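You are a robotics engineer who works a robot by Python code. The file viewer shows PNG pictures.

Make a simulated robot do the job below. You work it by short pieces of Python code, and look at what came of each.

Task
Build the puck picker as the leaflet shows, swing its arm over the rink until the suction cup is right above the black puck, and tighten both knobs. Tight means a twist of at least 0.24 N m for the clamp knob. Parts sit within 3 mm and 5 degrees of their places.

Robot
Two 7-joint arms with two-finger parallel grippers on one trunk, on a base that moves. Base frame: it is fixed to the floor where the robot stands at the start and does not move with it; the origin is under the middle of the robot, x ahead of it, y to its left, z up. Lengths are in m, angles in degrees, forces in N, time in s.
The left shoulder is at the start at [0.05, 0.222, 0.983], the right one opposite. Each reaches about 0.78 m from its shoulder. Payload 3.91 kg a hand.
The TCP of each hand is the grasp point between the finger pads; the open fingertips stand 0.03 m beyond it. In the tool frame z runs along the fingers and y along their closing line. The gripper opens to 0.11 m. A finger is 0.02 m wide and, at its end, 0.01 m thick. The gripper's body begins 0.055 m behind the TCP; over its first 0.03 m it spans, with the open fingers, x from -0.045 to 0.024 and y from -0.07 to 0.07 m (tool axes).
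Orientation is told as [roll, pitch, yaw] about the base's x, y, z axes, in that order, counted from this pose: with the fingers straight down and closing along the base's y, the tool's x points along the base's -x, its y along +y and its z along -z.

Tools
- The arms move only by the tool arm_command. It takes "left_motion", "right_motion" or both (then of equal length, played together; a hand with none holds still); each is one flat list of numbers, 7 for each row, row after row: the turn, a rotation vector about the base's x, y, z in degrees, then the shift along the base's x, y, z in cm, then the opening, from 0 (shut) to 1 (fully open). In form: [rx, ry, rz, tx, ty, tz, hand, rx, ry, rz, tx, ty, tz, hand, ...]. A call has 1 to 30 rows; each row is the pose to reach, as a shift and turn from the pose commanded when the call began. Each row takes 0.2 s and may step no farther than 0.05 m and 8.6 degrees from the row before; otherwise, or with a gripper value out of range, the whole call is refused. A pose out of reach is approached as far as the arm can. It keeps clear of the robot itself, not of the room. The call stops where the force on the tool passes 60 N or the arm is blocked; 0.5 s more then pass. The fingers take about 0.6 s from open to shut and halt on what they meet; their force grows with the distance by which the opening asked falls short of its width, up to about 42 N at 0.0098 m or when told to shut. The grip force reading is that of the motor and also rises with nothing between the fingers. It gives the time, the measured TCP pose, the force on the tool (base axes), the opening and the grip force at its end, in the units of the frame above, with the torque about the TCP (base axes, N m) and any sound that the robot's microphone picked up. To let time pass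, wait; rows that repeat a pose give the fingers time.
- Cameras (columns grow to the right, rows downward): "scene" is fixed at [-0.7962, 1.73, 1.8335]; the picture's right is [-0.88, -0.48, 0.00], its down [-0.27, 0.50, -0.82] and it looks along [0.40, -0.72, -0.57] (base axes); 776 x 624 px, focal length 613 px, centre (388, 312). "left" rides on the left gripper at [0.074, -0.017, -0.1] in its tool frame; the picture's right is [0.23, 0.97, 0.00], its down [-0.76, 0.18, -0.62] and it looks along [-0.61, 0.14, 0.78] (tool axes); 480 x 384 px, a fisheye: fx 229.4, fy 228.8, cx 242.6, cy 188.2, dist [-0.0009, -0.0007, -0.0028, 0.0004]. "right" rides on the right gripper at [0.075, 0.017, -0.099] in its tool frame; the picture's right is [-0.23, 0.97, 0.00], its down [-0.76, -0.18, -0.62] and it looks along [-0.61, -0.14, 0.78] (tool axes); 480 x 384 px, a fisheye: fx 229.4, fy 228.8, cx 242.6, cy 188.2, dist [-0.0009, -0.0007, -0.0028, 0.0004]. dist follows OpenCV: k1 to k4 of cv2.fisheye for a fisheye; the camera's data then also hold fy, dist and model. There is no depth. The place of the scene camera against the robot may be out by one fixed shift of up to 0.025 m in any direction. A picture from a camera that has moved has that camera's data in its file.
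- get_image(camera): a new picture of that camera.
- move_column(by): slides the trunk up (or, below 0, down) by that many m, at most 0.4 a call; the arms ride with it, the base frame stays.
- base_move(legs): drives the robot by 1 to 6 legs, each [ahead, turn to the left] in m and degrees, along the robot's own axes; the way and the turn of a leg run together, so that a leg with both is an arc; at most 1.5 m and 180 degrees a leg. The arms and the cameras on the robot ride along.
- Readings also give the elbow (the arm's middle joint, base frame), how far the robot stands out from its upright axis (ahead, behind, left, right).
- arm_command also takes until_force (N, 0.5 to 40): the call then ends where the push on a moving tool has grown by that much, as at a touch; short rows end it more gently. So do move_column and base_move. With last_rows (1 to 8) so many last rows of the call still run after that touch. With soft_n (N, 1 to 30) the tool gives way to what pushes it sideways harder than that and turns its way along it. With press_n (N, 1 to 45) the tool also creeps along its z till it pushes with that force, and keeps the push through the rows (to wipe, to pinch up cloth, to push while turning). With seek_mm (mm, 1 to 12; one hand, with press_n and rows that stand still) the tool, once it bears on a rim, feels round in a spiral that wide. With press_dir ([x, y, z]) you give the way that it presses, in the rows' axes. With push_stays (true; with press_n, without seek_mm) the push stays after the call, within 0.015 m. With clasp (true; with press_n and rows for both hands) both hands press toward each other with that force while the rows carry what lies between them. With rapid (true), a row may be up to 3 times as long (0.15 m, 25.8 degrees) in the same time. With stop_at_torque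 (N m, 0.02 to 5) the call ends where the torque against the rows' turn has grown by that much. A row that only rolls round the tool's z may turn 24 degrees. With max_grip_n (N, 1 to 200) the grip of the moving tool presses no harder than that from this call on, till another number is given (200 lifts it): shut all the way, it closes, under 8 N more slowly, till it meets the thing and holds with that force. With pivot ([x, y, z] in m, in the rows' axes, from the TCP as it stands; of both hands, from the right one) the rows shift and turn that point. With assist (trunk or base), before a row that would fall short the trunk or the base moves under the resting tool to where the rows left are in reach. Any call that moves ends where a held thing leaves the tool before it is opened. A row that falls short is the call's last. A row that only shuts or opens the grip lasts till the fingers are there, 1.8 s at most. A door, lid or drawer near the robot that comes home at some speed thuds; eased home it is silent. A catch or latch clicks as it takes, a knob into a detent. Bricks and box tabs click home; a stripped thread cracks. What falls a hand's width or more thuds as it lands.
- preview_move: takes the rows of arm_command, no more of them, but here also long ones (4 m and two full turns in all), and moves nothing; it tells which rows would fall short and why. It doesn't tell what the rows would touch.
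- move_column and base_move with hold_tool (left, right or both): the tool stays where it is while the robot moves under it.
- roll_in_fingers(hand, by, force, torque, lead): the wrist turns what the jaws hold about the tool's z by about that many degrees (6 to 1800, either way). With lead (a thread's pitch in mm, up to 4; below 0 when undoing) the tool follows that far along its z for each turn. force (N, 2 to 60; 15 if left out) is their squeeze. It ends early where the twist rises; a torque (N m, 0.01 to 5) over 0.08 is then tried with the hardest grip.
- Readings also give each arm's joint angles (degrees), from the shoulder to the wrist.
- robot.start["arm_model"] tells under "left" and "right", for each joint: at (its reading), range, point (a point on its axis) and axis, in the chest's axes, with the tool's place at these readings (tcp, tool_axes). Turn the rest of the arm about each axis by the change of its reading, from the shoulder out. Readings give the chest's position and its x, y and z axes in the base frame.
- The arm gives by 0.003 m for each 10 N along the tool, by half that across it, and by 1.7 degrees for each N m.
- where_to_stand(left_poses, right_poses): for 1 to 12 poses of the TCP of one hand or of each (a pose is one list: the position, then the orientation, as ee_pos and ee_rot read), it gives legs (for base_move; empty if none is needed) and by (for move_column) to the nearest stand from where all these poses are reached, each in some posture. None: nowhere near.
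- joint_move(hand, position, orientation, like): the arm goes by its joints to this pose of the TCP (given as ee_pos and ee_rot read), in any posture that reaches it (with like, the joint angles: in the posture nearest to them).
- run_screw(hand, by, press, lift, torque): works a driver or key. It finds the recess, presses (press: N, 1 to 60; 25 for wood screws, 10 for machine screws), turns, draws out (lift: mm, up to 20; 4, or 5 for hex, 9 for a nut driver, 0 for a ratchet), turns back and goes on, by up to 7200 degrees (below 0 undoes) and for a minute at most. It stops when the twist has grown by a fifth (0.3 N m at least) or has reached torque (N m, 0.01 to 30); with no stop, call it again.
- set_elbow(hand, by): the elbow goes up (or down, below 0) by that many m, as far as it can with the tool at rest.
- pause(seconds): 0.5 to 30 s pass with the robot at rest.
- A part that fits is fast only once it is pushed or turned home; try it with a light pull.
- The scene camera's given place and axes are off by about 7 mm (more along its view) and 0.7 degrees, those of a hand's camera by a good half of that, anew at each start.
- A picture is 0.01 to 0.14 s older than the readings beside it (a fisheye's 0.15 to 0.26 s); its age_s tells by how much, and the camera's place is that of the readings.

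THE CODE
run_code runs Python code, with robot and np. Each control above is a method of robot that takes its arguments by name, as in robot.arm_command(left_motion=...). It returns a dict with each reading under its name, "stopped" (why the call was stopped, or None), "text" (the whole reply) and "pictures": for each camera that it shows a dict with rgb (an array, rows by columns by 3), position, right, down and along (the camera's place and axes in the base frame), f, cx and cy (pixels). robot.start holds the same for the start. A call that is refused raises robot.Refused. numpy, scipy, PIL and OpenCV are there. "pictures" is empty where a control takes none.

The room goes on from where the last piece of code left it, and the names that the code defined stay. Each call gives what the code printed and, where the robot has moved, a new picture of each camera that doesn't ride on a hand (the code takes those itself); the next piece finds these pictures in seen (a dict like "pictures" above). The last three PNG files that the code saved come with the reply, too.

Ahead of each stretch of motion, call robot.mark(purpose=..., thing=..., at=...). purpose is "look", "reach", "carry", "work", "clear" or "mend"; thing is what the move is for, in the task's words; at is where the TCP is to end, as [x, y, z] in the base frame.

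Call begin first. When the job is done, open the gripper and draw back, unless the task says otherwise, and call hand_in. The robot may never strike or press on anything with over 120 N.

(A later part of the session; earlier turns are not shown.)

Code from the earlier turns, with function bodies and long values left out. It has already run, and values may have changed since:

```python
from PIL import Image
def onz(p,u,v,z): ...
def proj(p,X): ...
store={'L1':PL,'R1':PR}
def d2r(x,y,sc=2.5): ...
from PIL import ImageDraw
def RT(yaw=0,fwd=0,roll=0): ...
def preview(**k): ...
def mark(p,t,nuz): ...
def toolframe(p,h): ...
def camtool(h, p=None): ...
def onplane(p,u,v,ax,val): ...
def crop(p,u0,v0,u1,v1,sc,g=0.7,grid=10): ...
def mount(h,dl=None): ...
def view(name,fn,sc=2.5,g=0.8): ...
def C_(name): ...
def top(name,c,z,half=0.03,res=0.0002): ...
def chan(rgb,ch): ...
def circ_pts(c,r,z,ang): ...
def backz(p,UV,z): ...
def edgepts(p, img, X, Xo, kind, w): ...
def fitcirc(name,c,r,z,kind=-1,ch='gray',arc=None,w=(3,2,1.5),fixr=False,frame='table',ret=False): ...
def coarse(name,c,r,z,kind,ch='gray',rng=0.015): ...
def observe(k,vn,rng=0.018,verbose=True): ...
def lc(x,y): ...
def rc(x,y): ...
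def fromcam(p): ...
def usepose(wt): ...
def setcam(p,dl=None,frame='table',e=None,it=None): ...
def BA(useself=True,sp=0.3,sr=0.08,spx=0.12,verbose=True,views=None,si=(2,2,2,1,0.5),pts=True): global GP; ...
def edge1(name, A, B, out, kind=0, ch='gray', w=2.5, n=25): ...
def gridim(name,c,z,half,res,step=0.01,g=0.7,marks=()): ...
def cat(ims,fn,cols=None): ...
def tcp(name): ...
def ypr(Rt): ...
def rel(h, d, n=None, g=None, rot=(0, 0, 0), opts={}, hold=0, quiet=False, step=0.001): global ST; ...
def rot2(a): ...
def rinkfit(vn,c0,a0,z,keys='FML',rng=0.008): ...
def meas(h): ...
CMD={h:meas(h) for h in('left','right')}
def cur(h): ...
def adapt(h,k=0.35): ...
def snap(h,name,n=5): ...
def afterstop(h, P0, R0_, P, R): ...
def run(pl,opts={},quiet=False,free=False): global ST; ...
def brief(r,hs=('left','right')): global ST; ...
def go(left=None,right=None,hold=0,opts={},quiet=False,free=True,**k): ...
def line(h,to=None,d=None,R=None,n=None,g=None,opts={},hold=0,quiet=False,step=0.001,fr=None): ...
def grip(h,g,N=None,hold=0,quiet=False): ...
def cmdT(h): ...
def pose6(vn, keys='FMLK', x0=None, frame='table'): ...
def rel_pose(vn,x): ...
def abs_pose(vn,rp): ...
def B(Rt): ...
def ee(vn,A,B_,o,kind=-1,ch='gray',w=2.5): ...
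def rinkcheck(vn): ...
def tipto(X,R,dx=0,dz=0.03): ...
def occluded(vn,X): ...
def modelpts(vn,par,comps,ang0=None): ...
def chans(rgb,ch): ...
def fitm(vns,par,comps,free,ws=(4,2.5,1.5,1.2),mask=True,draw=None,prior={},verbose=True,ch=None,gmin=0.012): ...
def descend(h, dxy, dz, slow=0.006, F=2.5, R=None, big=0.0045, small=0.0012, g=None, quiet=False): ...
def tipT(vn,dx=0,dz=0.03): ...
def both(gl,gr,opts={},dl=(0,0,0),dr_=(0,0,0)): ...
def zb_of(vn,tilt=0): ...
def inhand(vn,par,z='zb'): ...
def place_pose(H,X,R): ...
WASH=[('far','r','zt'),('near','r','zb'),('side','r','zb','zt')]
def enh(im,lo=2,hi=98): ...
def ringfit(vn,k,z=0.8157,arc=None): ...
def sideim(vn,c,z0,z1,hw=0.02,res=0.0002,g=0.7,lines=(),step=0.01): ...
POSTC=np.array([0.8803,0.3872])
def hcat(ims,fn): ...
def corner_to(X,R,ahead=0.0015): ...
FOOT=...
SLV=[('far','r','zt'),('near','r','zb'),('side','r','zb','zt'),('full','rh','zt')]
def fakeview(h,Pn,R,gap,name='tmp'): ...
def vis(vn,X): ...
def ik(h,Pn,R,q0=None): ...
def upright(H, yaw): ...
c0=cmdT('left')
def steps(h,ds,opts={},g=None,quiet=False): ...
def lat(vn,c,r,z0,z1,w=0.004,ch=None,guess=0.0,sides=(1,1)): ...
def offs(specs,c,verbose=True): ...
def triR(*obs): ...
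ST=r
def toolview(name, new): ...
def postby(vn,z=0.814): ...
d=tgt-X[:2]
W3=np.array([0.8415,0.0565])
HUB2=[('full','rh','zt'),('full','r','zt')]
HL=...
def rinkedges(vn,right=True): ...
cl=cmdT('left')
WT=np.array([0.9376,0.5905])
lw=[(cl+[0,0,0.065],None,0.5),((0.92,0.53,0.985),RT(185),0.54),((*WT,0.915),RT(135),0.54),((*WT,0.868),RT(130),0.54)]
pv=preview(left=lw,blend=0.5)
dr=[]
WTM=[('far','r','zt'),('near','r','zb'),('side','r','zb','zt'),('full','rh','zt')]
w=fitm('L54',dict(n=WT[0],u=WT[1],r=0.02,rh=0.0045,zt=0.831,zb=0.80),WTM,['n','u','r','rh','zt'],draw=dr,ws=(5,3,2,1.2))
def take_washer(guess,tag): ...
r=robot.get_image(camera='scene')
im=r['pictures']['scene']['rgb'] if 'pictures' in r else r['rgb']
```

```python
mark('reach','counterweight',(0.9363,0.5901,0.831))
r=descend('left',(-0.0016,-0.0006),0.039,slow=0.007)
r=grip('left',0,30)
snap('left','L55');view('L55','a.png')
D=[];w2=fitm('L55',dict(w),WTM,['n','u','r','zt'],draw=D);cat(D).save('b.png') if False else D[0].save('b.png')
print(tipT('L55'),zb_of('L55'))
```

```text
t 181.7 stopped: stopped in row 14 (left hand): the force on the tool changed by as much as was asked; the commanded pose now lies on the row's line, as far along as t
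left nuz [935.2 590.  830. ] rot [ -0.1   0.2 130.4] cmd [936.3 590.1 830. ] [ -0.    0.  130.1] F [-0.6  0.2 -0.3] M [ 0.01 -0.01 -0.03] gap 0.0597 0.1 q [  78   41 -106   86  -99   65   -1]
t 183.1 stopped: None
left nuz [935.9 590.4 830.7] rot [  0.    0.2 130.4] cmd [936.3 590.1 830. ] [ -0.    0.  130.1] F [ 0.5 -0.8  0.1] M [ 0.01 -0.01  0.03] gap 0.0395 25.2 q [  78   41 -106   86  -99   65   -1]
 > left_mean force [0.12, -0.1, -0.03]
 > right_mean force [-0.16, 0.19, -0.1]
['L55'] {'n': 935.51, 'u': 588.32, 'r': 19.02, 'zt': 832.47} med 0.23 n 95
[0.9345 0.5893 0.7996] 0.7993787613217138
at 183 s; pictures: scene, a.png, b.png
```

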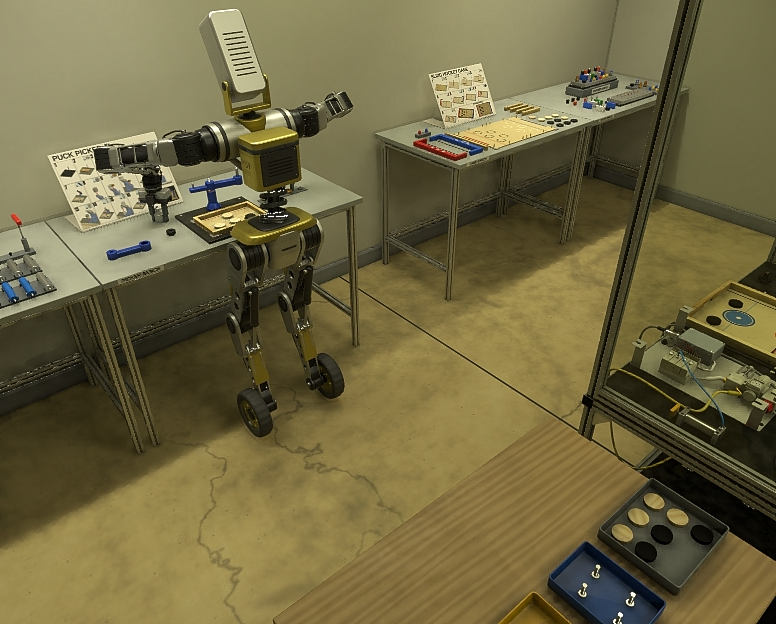

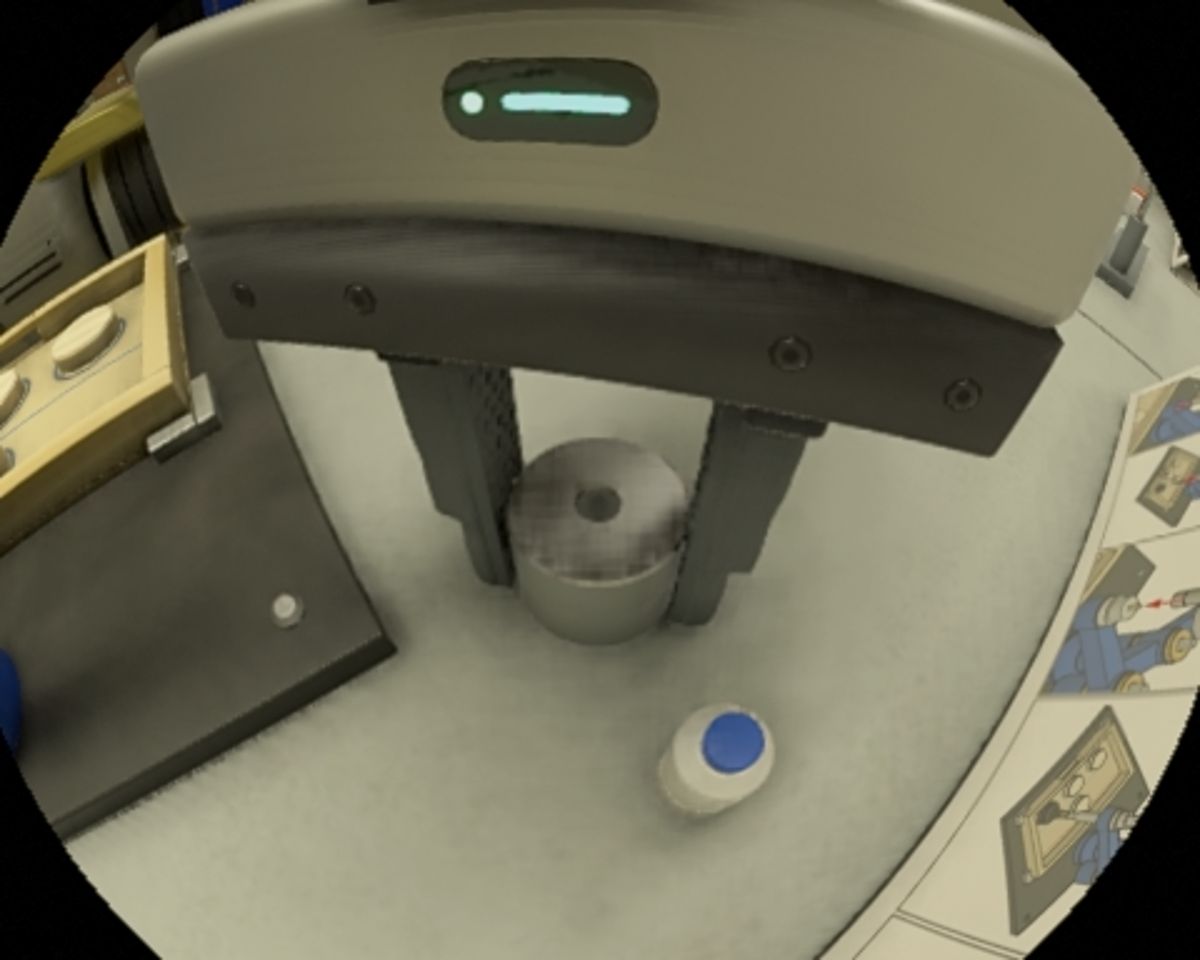

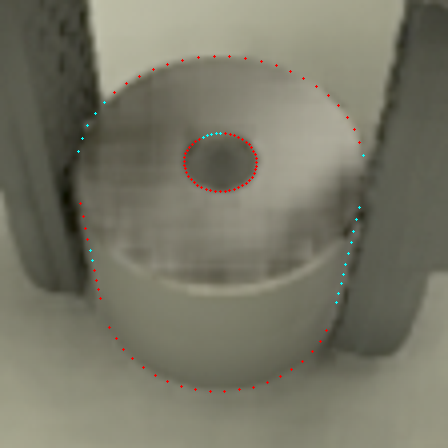

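```python
w2=fitm('L55',dict(w2,zb=0.7996),WTM,['n','u','r','zt','rh'])
HL=inhand('L55',w2);HL=(HL[0],np.array([0,0,-1.]))
TP=np.array([0.8915,0.453]);d80=np.array([np.cos(np.radians(80.3)),np.sin(np.radians(80.3))])
Rw=RT(80.3)
A=place_pose(HL,[*(TP+0.033*d80),0.940],Rw);print(A)
mark('carry','counterweight',place_pose(HL,[*TP,0.910],Rw))
wp=[((0.935,0.588,0.90),RT(126),0),((0.915,0.535,0.972),RT(98),0),(A,Rw,0)]
pv=preview(left=wp)
if 'every row' in pv['text']:
    go(left=wp,vmax=0.036,blend=0.5,ease=2.5)
    snap('left','L56');view('L56','a.png')
    cat([gridim('L56',TP,0.930,0.02,0.0001),gridim('L56',TP,0.910,0.02,0.0001),gridim('L56',POSTC,0.946,0.025,0.000125),gridim('L56',POSTC,0.925,0.025,0.000125)]).save('b.png')
```

```text
['L55'] {'n': 935.26, 'u': 588.49, 'r': 19.07, 'zt': 832.16, 'rh': 4.89} med 0.15 n 95
in hand [ 1.05 -0.06 29.98] axis [ 0.0003  0.     -1.    ]
[0.8972 0.4866 0.97  ]
preview 10 rows: every row is in reach
t 185.4 stopped: None
left nuz [896.9 487.6 970.4] rot [ 0.   0.2 80.5] cmd [897.1 486.9 970.1] [-0.   0.1 80.4] F [-0.5 -0.2 -2.6] M [-0.02 -0.02  0.02] gap 0.0395 25.2 q [ 91  34 -99 103 -91  81 -31]
Traceback (most recent call last):
  File "code94", line 12, in <module>
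    cat([gridim('L56',TP,0.930,0.02,0.0001),gridim('L56',TP,0.910,0.02,0.0001),gridim('L56',POSTC,0.946,0.025,0.000125),gridim('L56',POSTC,0.925,0.025,0.000125)]).save('b.png')
    ~~~^^^^^^^^^^^^^^^^^^^^^^^^^^^^^^^^^^^^^^^^^^^^^^^^^^^^^^^^^^^^^^^^^^^^^^^^^^^^^^^^^^^^^^^^^^^^^^^^^^^^^^^^^^^^^^^^^^^^^^^^^^^^^^^^^^^^^^^^^^^^^^^^^^^^^^^^^^^
TypeError: cat() missing 1 required positional argument: 'fn'
at 185 s; pictures: scene, a.png
```

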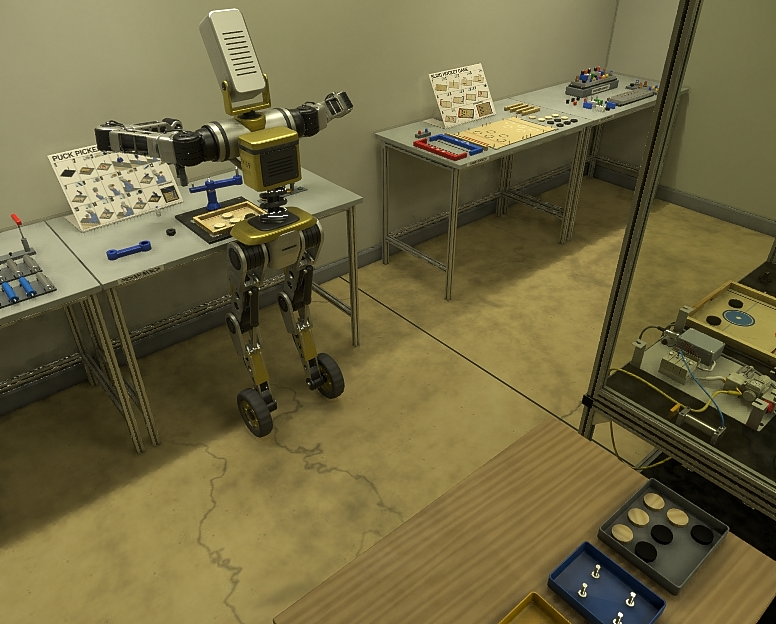

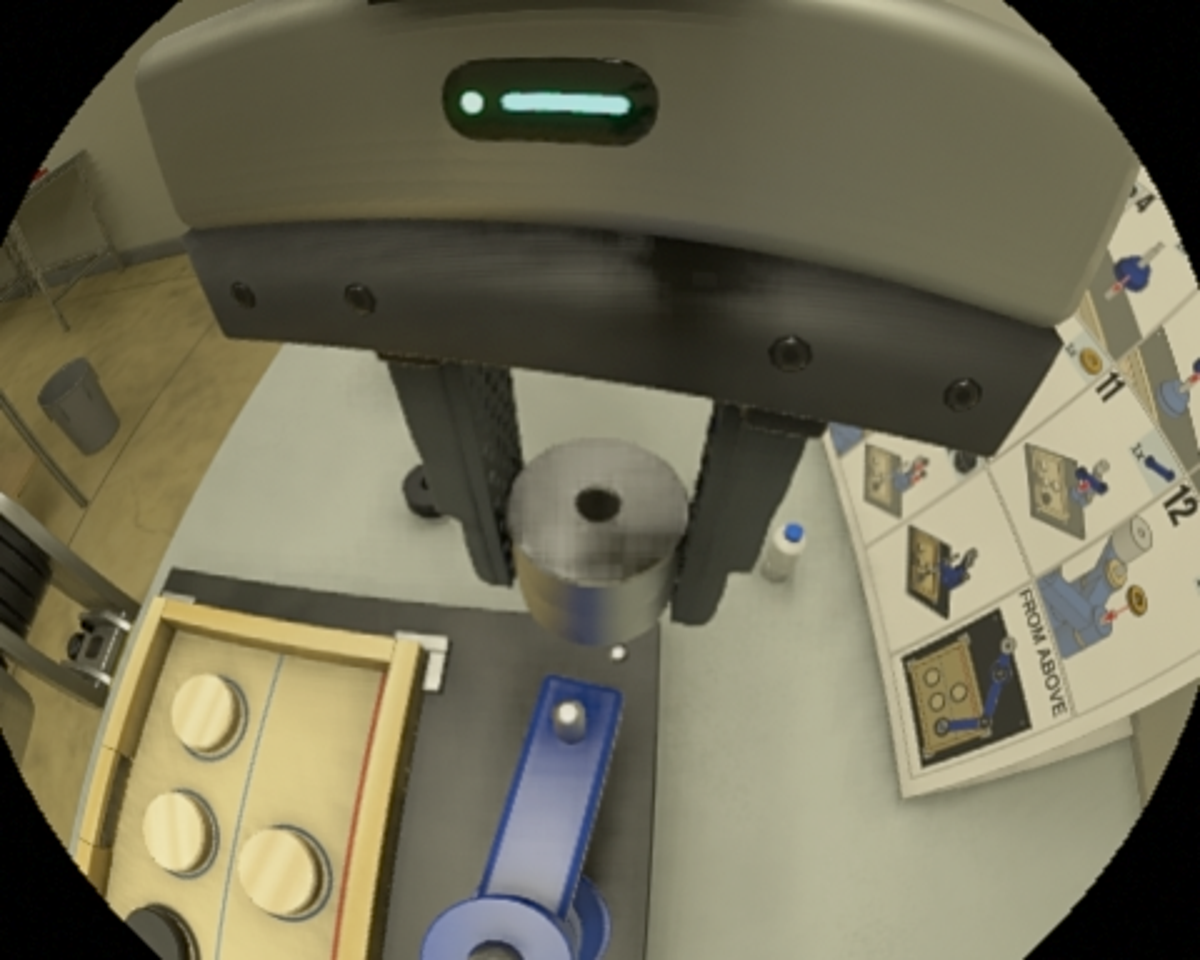

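```python
cat([gridim('L56',TP,0.930,0.02,0.0001,0.005),gridim('L56',TP,0.910,0.02,0.0001,0.005),gridim('L56',POSTC,0.925,0.025,0.000125,0.005),gridim('L56',(0.887,0.425),0.910,0.045,0.000225,0.01)],'b.png')
```

```text
at 185 s; pictures: b.png
```

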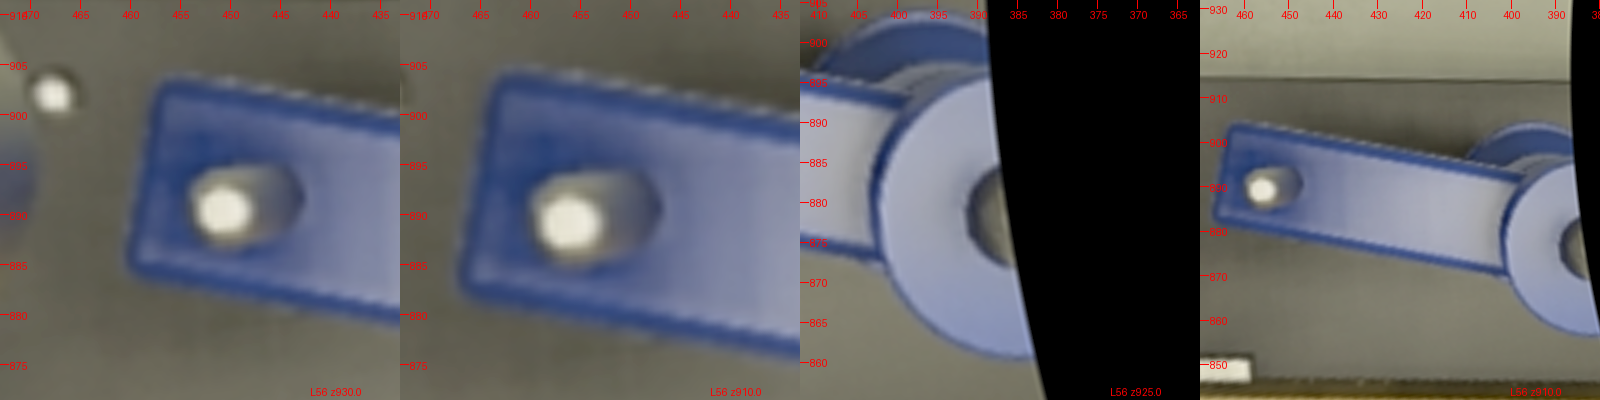

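```python
def held(vn,H): P,R=tcp(vn);return P+R@H[0]
pin=np.array([0.8905,0.4508]);hb=held('L56',HL);print(hb)
def tailedges(vn,pin,ang=80.3,z=0.9095):
    d=np.array([np.cos(np.radians(ang)),np.sin(np.radians(ang)),0]);e=np.array([d[1],-d[0],0]);c=np.array([*pin,z])
    o=[edge1(vn,c-0.045*d+s*0.0112*e,c-0.018*d+s*0.0112*e,s*e,0,'yel',w=5) for s in(1,-1)];print(vn,'tail edges',[(x*1000).round(2) for x in o]);return (o[0]-o[1])/2
t56=tailedges('L56',pin);print(t56)
h56=fitcirc('L56',(0.8783,0.3848),0.0177,0.925,0,'gray',arc=[(-60,60)],w=(3,2,1.5),fixr=True);print(h56['c'],h56['n'],h56['N'])
d=np.array([*(pin-hb[:2]),0.9345-hb[2]]);print(d)
c0=cmdT('left')
r=go(left=[(c0+d,CMD['left'][1],0)],vmax=0.012,ease=2,free=False)
snap('left','L57');view('L57','a.png')
print(held('L57',HL));print(tailedges('L57',pin))
h57=fitcirc('L57',(0.8783,0.3848),0.0177,0.925,0,'gray',arc=[(-60,60)],w=(3,2,1.5),fixr=True);print(h57['c'],h57['n'],h57['N'])
cat([gridim(v,(0.883,0.41),0.910,0.04,0.00015,0.005) for v in('L56','L57')]+[gridim(v,POSTC,0.925,0.025,0.0001,0.005,marks=[(*h['c'],0.0177)]) for v,h in(('L56',h56),('L57',h57))],'b.png',2)
```

```text
[0.8955 0.4843 0.9392]
L56 tail edges [array([-0.01,  0.6 ]), array([1.06, 0.76])]
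[-0.0005 -0.0001]
Traceback (most recent call last):
  File "code96", line 7, in <module>
    h56=fitcirc('L56',(0.8783,0.3848),0.0177,0.925,0,'gray',arc=[(-60,60)],w=(3,2,1.5),fixr=True);print(h56['c'],h56['n'],h56['N'])
                                                                                                        ~~~^^^^^
TypeError: 'NoneType' object is not subscriptable
at 185 s; pictures: none, as the robot has not moved
```

```python
def hubfit(vn,c=(0.8783,0.3848),z=0.925,r=0.0175):
    p=C_(vn);a0=np.degrees(np.arctan2(*(np.array(c)-p['position'][:2])[::-1]))
    o=fitcirc(vn,c,r,z,0,'gray',arc=[(20-a0,150-a0)],w=(3,2,1.5),fixr=True);print(vn,'hub',(o['c']*1000).round(2),o['n'],o['N']);return o
h56=hubfit('L56')
d=np.array([*(pin-hb[:2]),0.9345-hb[2]]);print(d)
c0=cmdT('left')
r=go(left=[(c0+d,CMD['left'][1],0)],vmax=0.012,ease=2,free=False)
snap('left','L57');view('L57','a.png')
print(held('L57',HL));print(tailedges('L57',pin))
h57=hubfit('L57')
cat([gridim(v,(0.883,0.41),0.910,0.04,0.00015,0.005) for v in('L56','L57')]+[gridim(v,POSTC,0.925,0.025,0.0001,0.005,marks=[(*h['c'],0.0175)]) for v,h in(('L56',h56),('L57',h57))],'b.png',2)
```

```text
L56 hub [878.55 384.68] 33 33
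[-0.005  -0.0335 -0.0047]
t 186.8 stopped: None
left nuz [892.  452.4 966.5] rot [ 0.1  0.2 80.7] cmd [892.1 453.4 965.4] [-0.   0.1 80.4] F [-0.  -0.5 -2.6] M [ 0.   -0.01 -0.01] gap 0.0395 25.0 q [  91   29 -100  101  -91   81  -27]
[0.8915 0.4507 0.9363]
L57 tail edges [array([1.19, 1.41]), array([-0.16, -0.21])]
[0.0007 0.0008]
L57 hub [880.08 386.24] 32 33
at 187 s; pictures: scene, a.png, b.png
```

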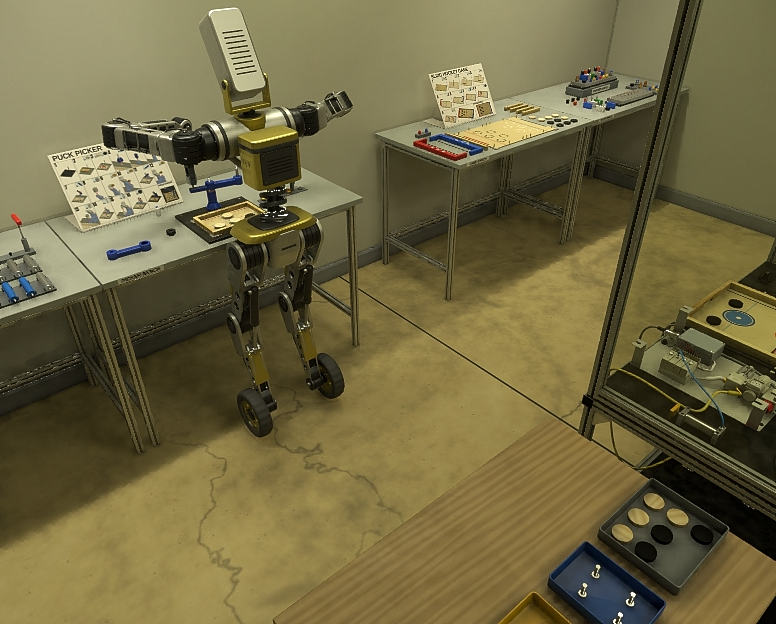

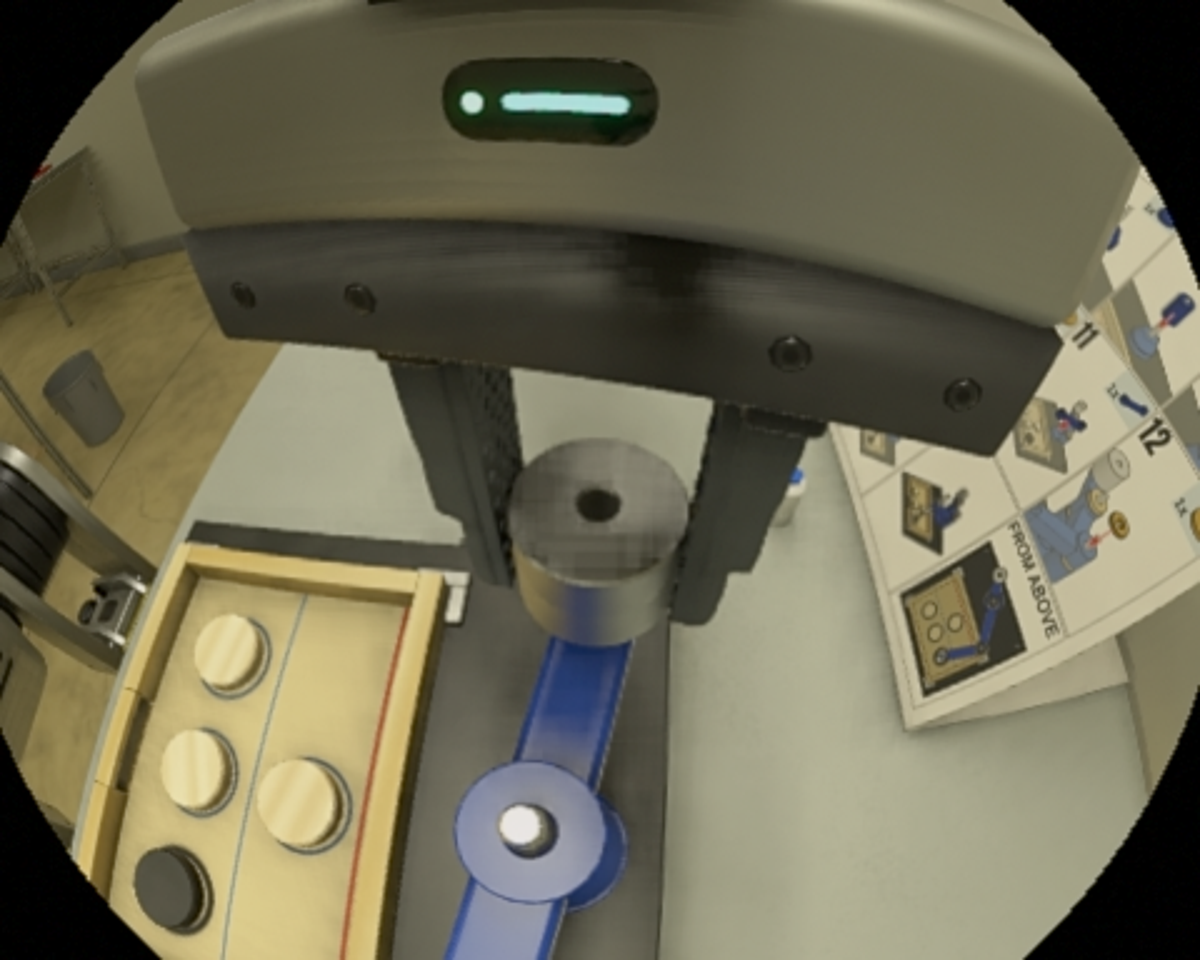

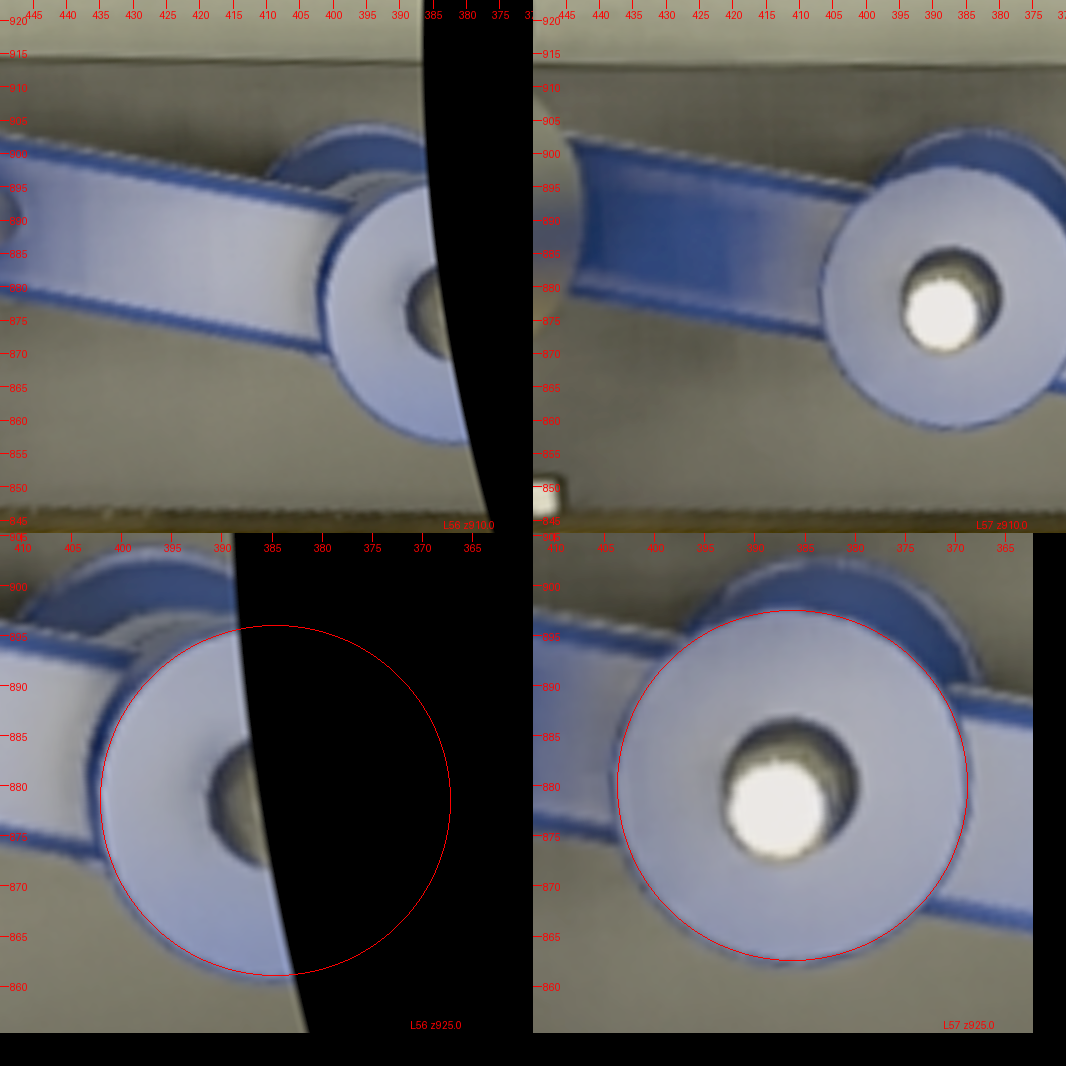

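```python
r=descend('left',(0.0004,0.0016),0.0295,slow=0.005,F=4,big=0.0018,small=0.0012)
snap('left','L58');view('L58','a.png');print(held('L58',HL));hubfit('L58',(0.880,0.386));print(tailedges('L58',(0.8919,0.4523)))
```

```text
t 188.4 stopped: stopped in row 5 (left hand): the force on the tool changed by as much as was asked; the commanded pose now lies on the row's line, as far along as th
left nuz [891.9 453.  960.4] rot [ 0.   0.7 80.4] cmd [892.4 454.8 961. ] [-0.   0.1 80.4] F [-1.1 -3.9 -5. ] M [-0.06 -0.01  0.  ] gap 0.0395 25.4 q [  90   29 -100  101  -92   80  -27]
[0.8895 0.4513 0.9306]
L58 hub [878.73 386.77] 32 33
L58 tail edges [array([-1.6 , -1.83]), array([2.72, 2.99])]
[-0.0022 -0.0024]
at 188 s; pictures: scene, a.png
```

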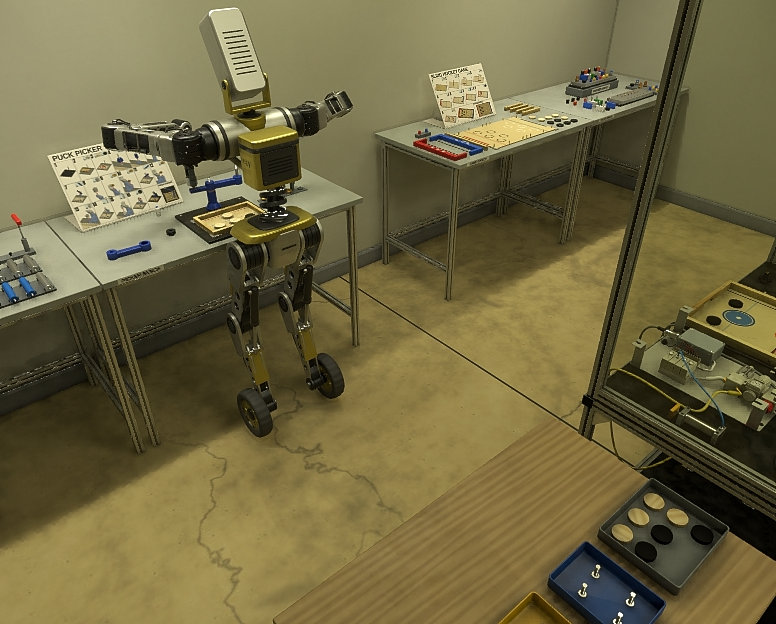

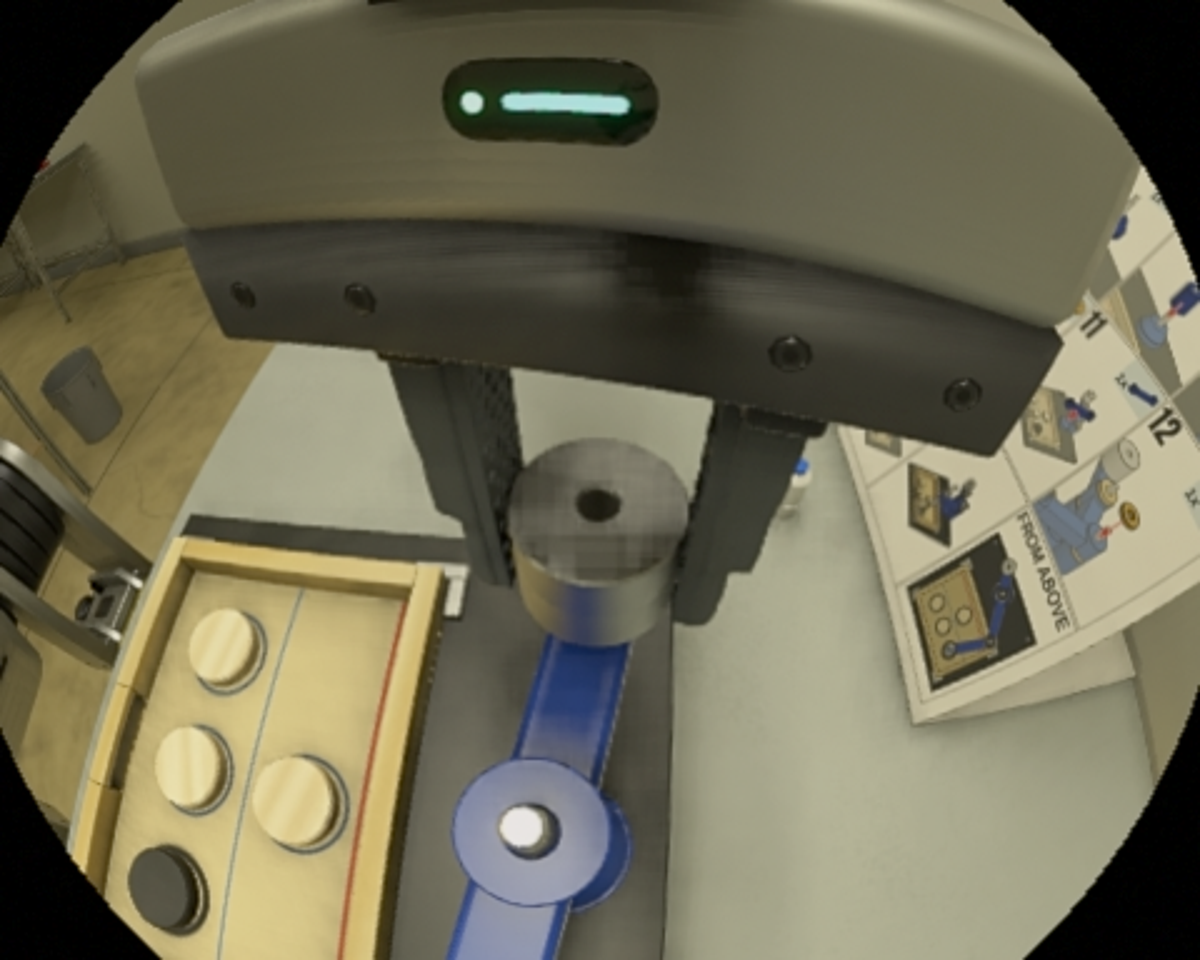

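```python
r=descend('left',(-0.0004,-0.0014),0.024,slow=0.005,F=7,big=0.0018,small=0.0012)
snap('left','L59');view('L59','a.png');print(held('L59',HL));hubfit('L59',(0.880,0.386));print(tailedges('L59',(0.8905,0.451)))
```

```text
t 191.5 stopped: stopped in row 13 (left hand): the force on the tool changed by as much as was asked; the commanded pose now lies on the row's line, as far along as t
left nuz [892.2 452.6 944.5] rot [-0.1  0.1 80.6] cmd [892.  453.4 944.5] [-0.   0.1 80.4] F [ 0.5 -0.2 -1.5] M [ 0.03 -0.01  0.01] gap 0.0395 25.1 q [  88   28 -101  100  -94   78  -27]
[0.8911 0.452  0.9124]
L59 hub [880.46 387.38] 32 33
L59 tail edges [array([0.99, 0.75]), array([0., 0.])]
[0.0005 0.0004]
at 191 s; pictures: scene, a.png
```

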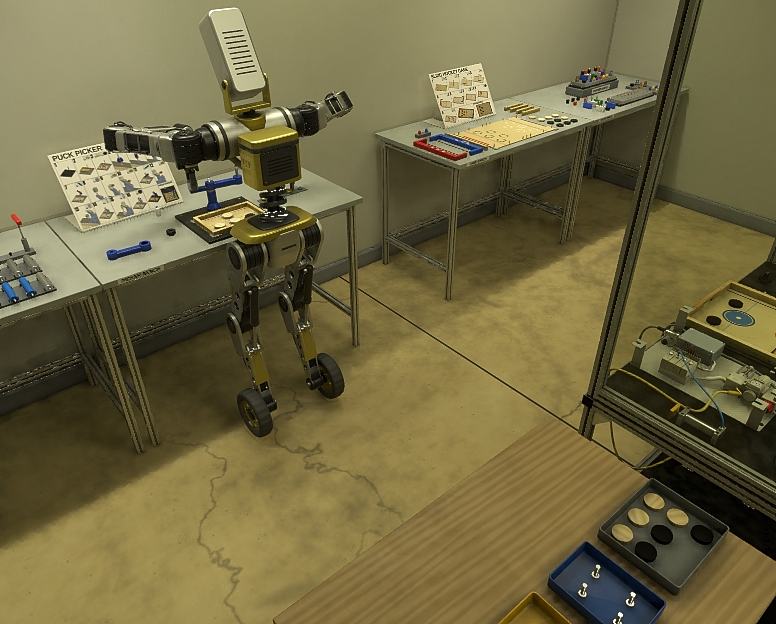

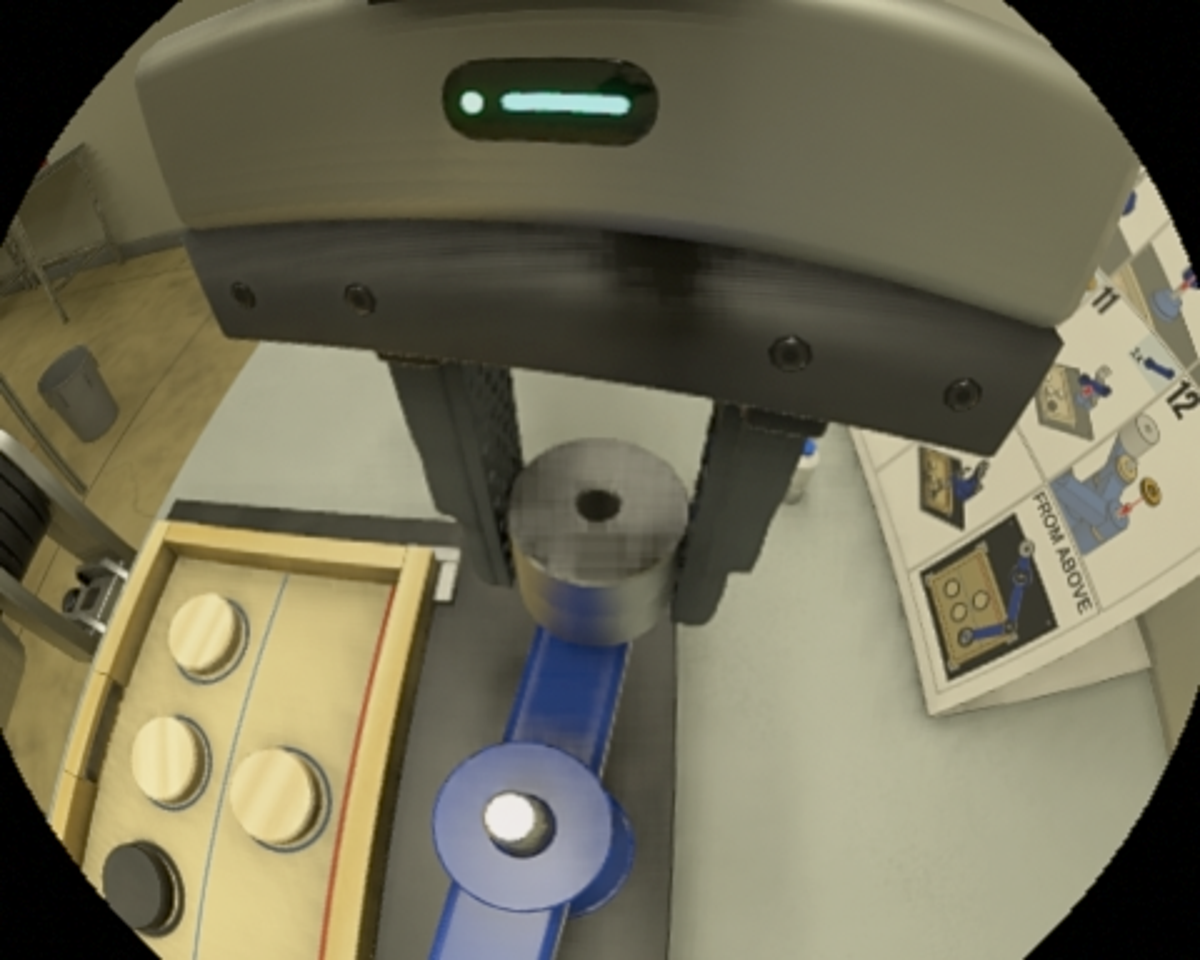

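```python
mark('clear','counterweight',(0.892,0.453,0.995))
grip('left',0.50,quiet=True)
HR=(np.array([0.0001,-0.0002,0.0286]),np.array([0,0,-1.]))
wb=fitm('W2b',dict(n=0.8418,u=0.056,r=0.016,zt=0.8155,zb=0.8125),WASH,['n','u','r'],ch='yel',ws=(5,3,2,1.5));print(inhand('W2b',wb))
cl=cmdT('left');cr=cmdT('right')
FE=np.array([0.7566,0.8417])
wl=[((cl[0],cl[1],0.975),RT(80.4),0.5),((cl[0],cl[1]+0.003,1.005),RT(80.4),0.5),((0.84,0.62,1.0),RT(82),0.52),((0.765,0.82,0.93),RT(85),0.54),((*FE,0.872),RT(85),0.54)]
wr=[((cr[0],cr[1],0.865),RT(0),0),((cr[0],cr[1]+0.005,0.90),RT(0),0),((0.85,0.17,1.02),RT(12),0),((0.872,0.34,1.03),RT(27),0),((*POSTC,0.9815),RT(30),0)]
pv=preview(left=wl,right=wr)
if 'every row' in pv['text']:
    mark('carry','washer onto the post',(*POSTC,0.955))
    go(left=wl,right=wr,vmax=0.036,blend=0.5,ease=2.5)
    snap('left','L60');snap('right','R60');view('L60','a.png');view('R60','b.png')
```

```text
['W2b'] {'n': 841.62, 'u': 55.75, 'r': 15.83} med 0.18 n 41
in hand [ 1.07 -0.34 27.54] axis [ 0.0008 -0.0001 -1.    ]
(array([ 0.0011, -0.0003,  0.0275]), array([ 0.0008, -0.0001, -1.    ]))
preview 14 rows: every row is in reach
t 195.9 stopped: None
left nuz [754.2 841.8 872.1] rot [ 0.   0.2 84.8] cmd [755.8 841.7 872. ] [ 0.   0.1 84.9] F [-0.6  0.4 -0.2] M [-0.01 -0.    0.03] gap 0.0588 0.1 q [  84   96 -114  109 -100   62  -80]
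right nuz [882.4 387.3 981.3] rot [ 0.1  0.1 29.7] cmd [881.1 387.2 981.4] [ 0.   0.  29.9] F [-0.5  0.4 -1. ] M [ 0.   -0.03 -0.02] gap 0.0312 12.3 q [  97   10 -104   92  -83   77 -130]
at 196 s; pictures: scene, a.png, b.png
```

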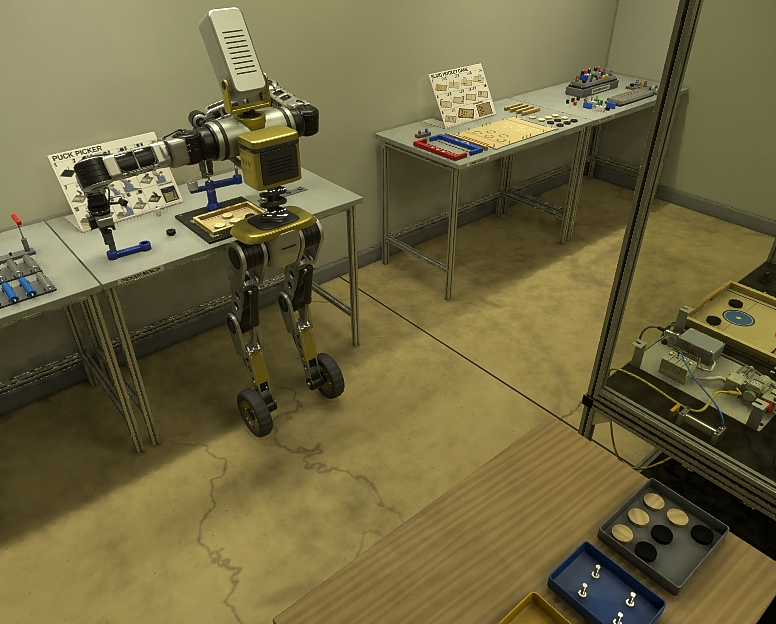

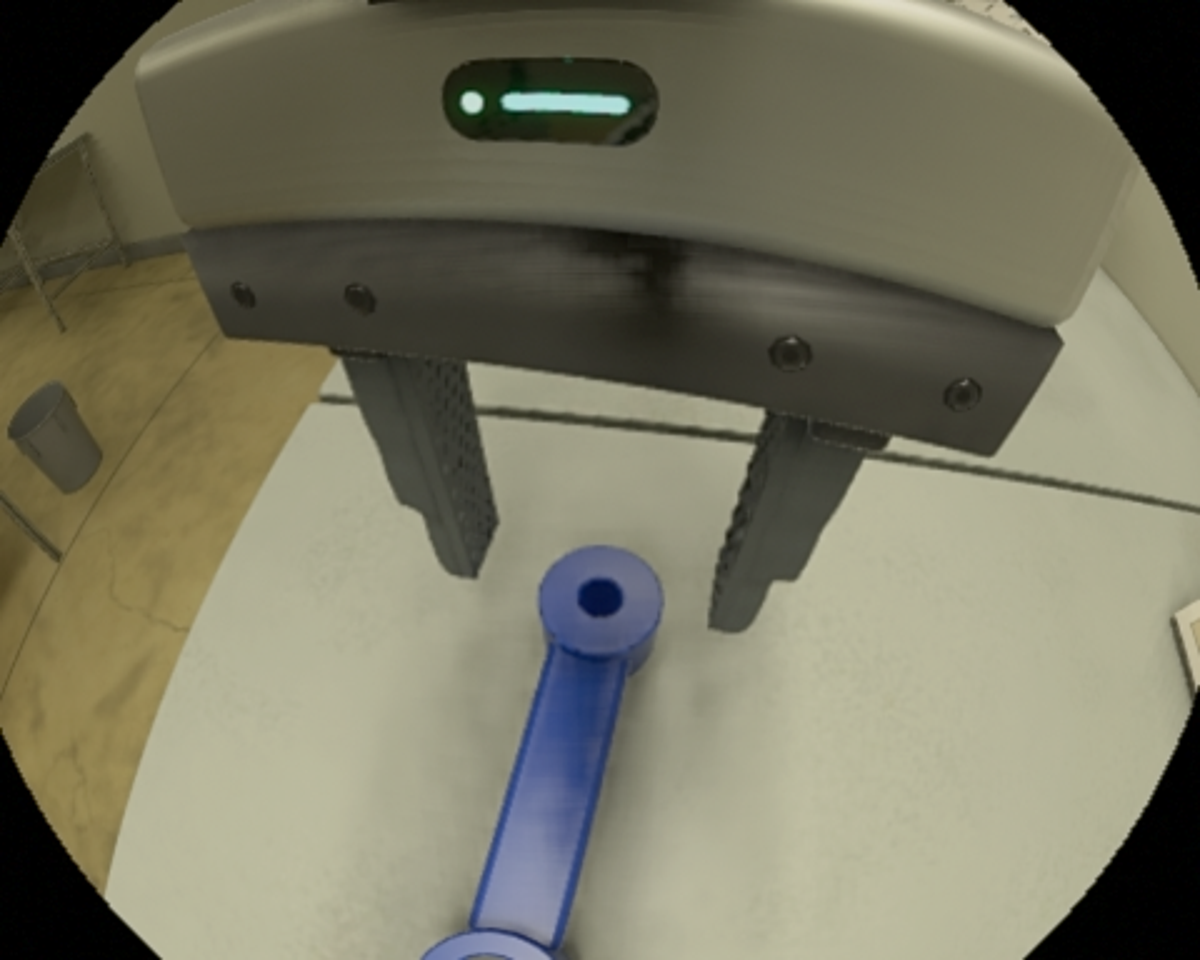

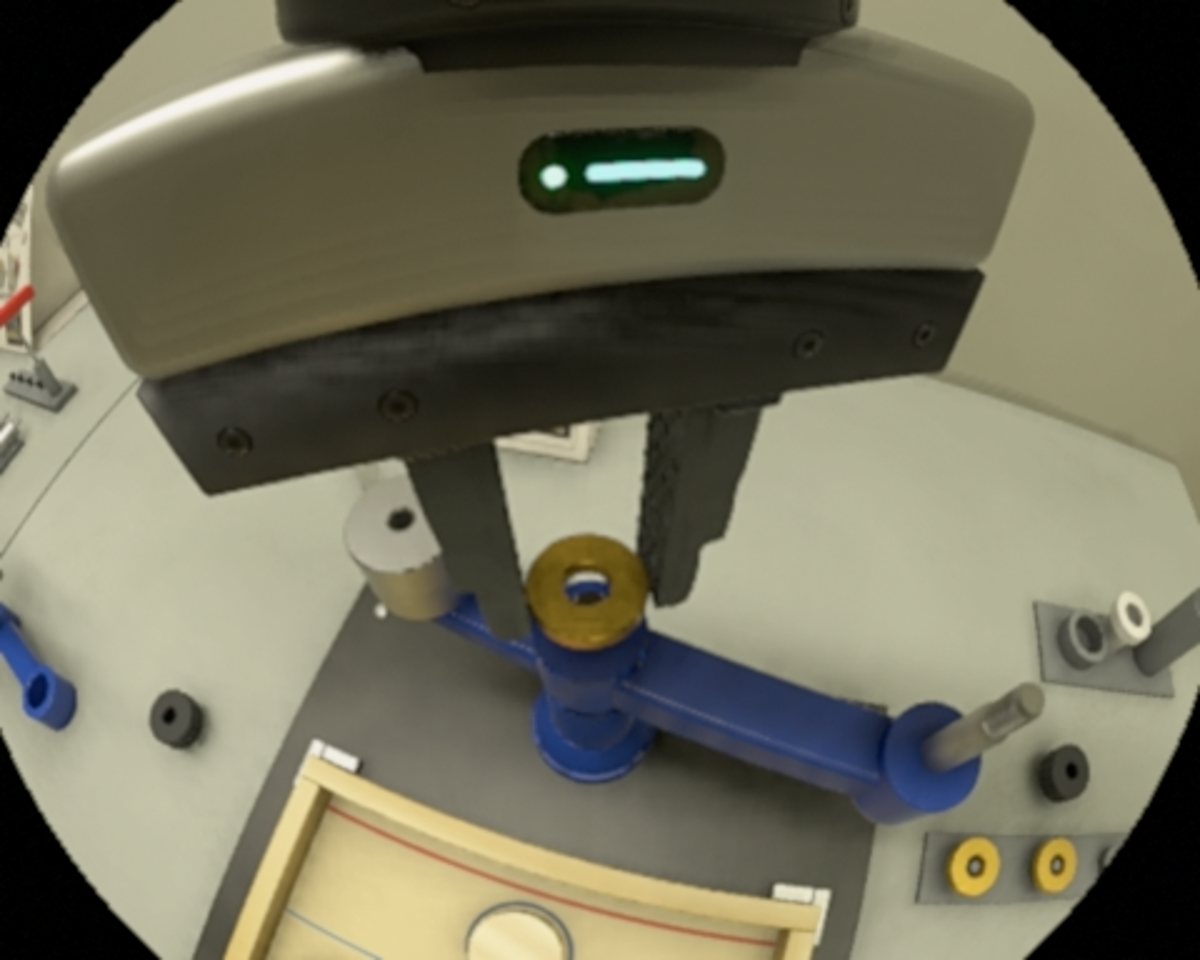

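```python
print(FOOT)
def washfit(vn):
    P,R=tcp(vn);zb=(P+R@HR[0])[2]
    return fitm(vn,dict(n=P[0],u=P[1],r=0.0158,zt=zb+0.0035,zb=zb),WASH,['n','u','r'],ch='yel',ws=(4,2,1.5))
wa=washfit('R60');print(wa)
p=C_('R60');print(p['position'])
im=crop(store['R60'],210,60,280,180,8,0.6,0)
d=ImageDraw.Draw(im)
for (r_,z_) in((0.004,0.946),(0.0177,0.925),(0.0177,0.897)):
    for u_,v_ in proj(p,circ_pts(POSTC,r_,z_,np.linspace(0,6.28,40))):
        x,y=(u_-210)*8,(v_-60)*8;d.ellipse((x-1,y-1,x+1,y+1),fill='red')
im.rotate(180).save('a.png')
rinkedges('R60')
cat([gridim('R60',POSTC,0.946,0.02,0.0001,0.005),gridim('R60',POSTC,0.897,0.03,0.00015,0.005),sideim('R60',POSTC,0.80,0.96,0.035,0.0002)],'b.png')
```

```text
[('far2', 'r1', 'zt'), ('near', 'r', 'zb'), ('side', 'r', 'zb', 'zc'), ('full', 'rh', 'zt')]
['R60'] {'n': 880.68, 'u': 387.4, 'r': 16.25} med 0.17 n 38
{'n': 0.8806821360990982, 'u': 0.38739539375997056, 'r': 0.016253773597785424, 'zt': np.float64(0.9565154791549644), 'zb': np.float64(0.9530154791549644)}
[0.8133 0.3648 1.0866]
R60 back [816.8 816.8] [805.8 805.2] left [506.8 506.7] right None front None plate back [927.3 932.3]
at 196 s; pictures: a.png, b.png
```

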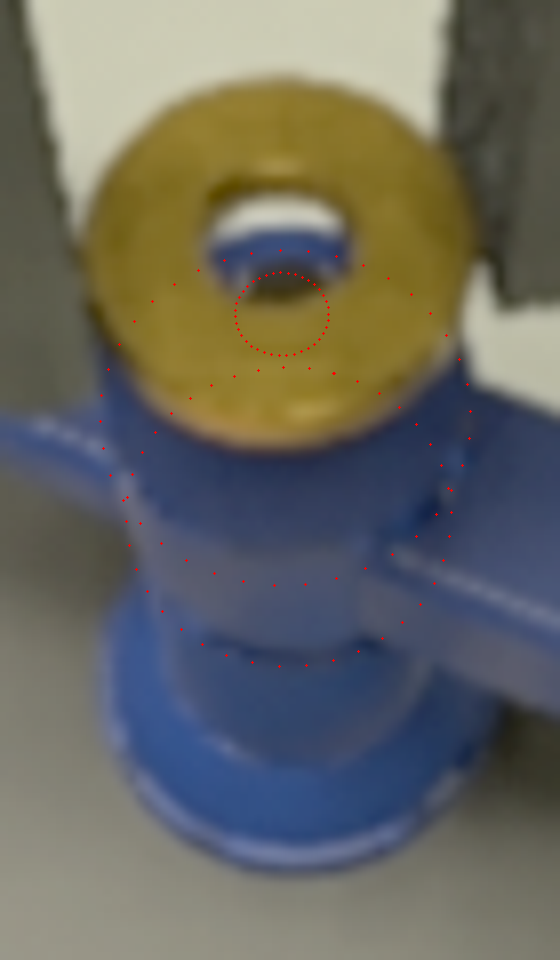

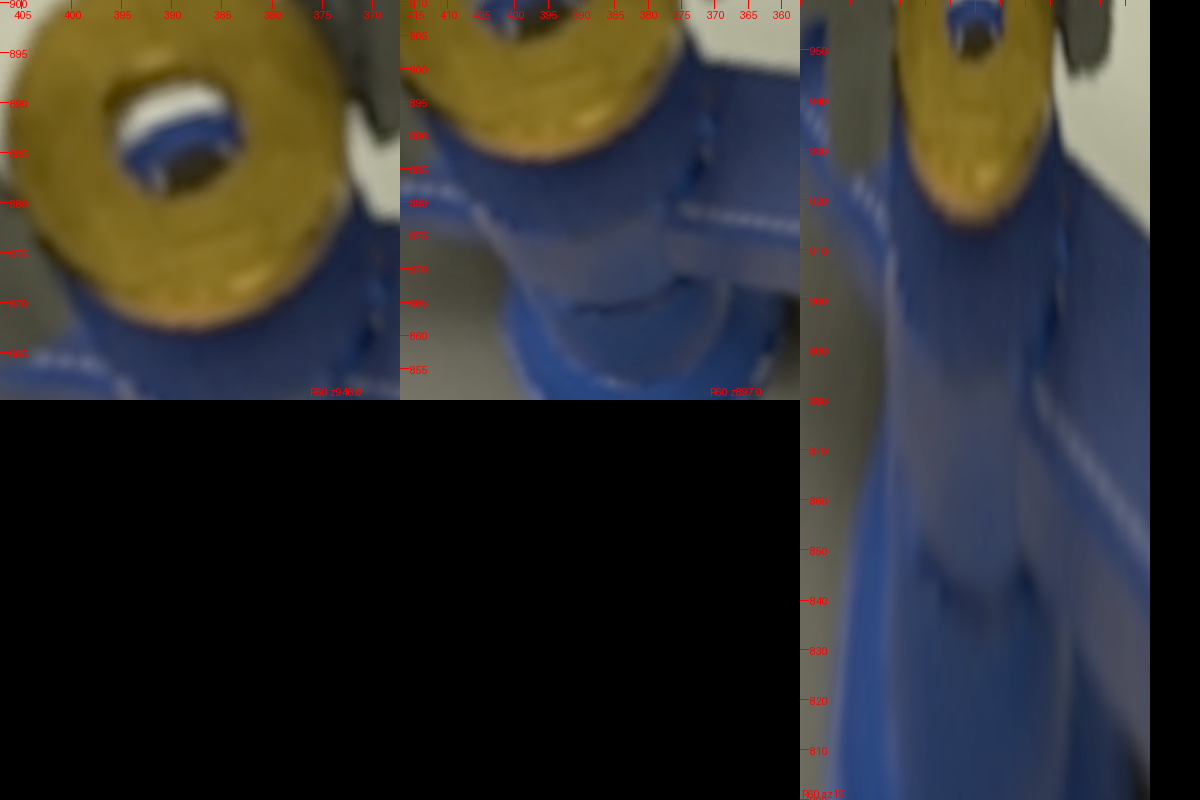

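```python
r=descend('right',(0.0012,-0.0002),0.0275,slow=0.006,F=3.5,big=0.002,small=0.0012)
snap('right','R61');view('R61','a.png');print(tipT('R61'))
crop(store['R61'],200,90,290,180,8,0.6,0).rotate(180).save('b.png')
```

```text
t 199.2 stopped: stopped in row 14 (right hand): the force on the tool changed by as much as was asked; the commanded pose now lies on the row's line, as far along as 
right nuz [882.  388.3 959.2] rot [ 0.   0.  29.7] cmd [882.3 387.  959.2] [ 0.   0.  29.9] F [-0.2 -0.4  0.9] M [ 0.02 -0.02 -0.01] gap 0.0312 12.8 q [  94   10 -106   91  -86   75 -130]
[0.8823 0.3873 0.9286]
at 199 s; pictures: scene, a.png, b.png
```

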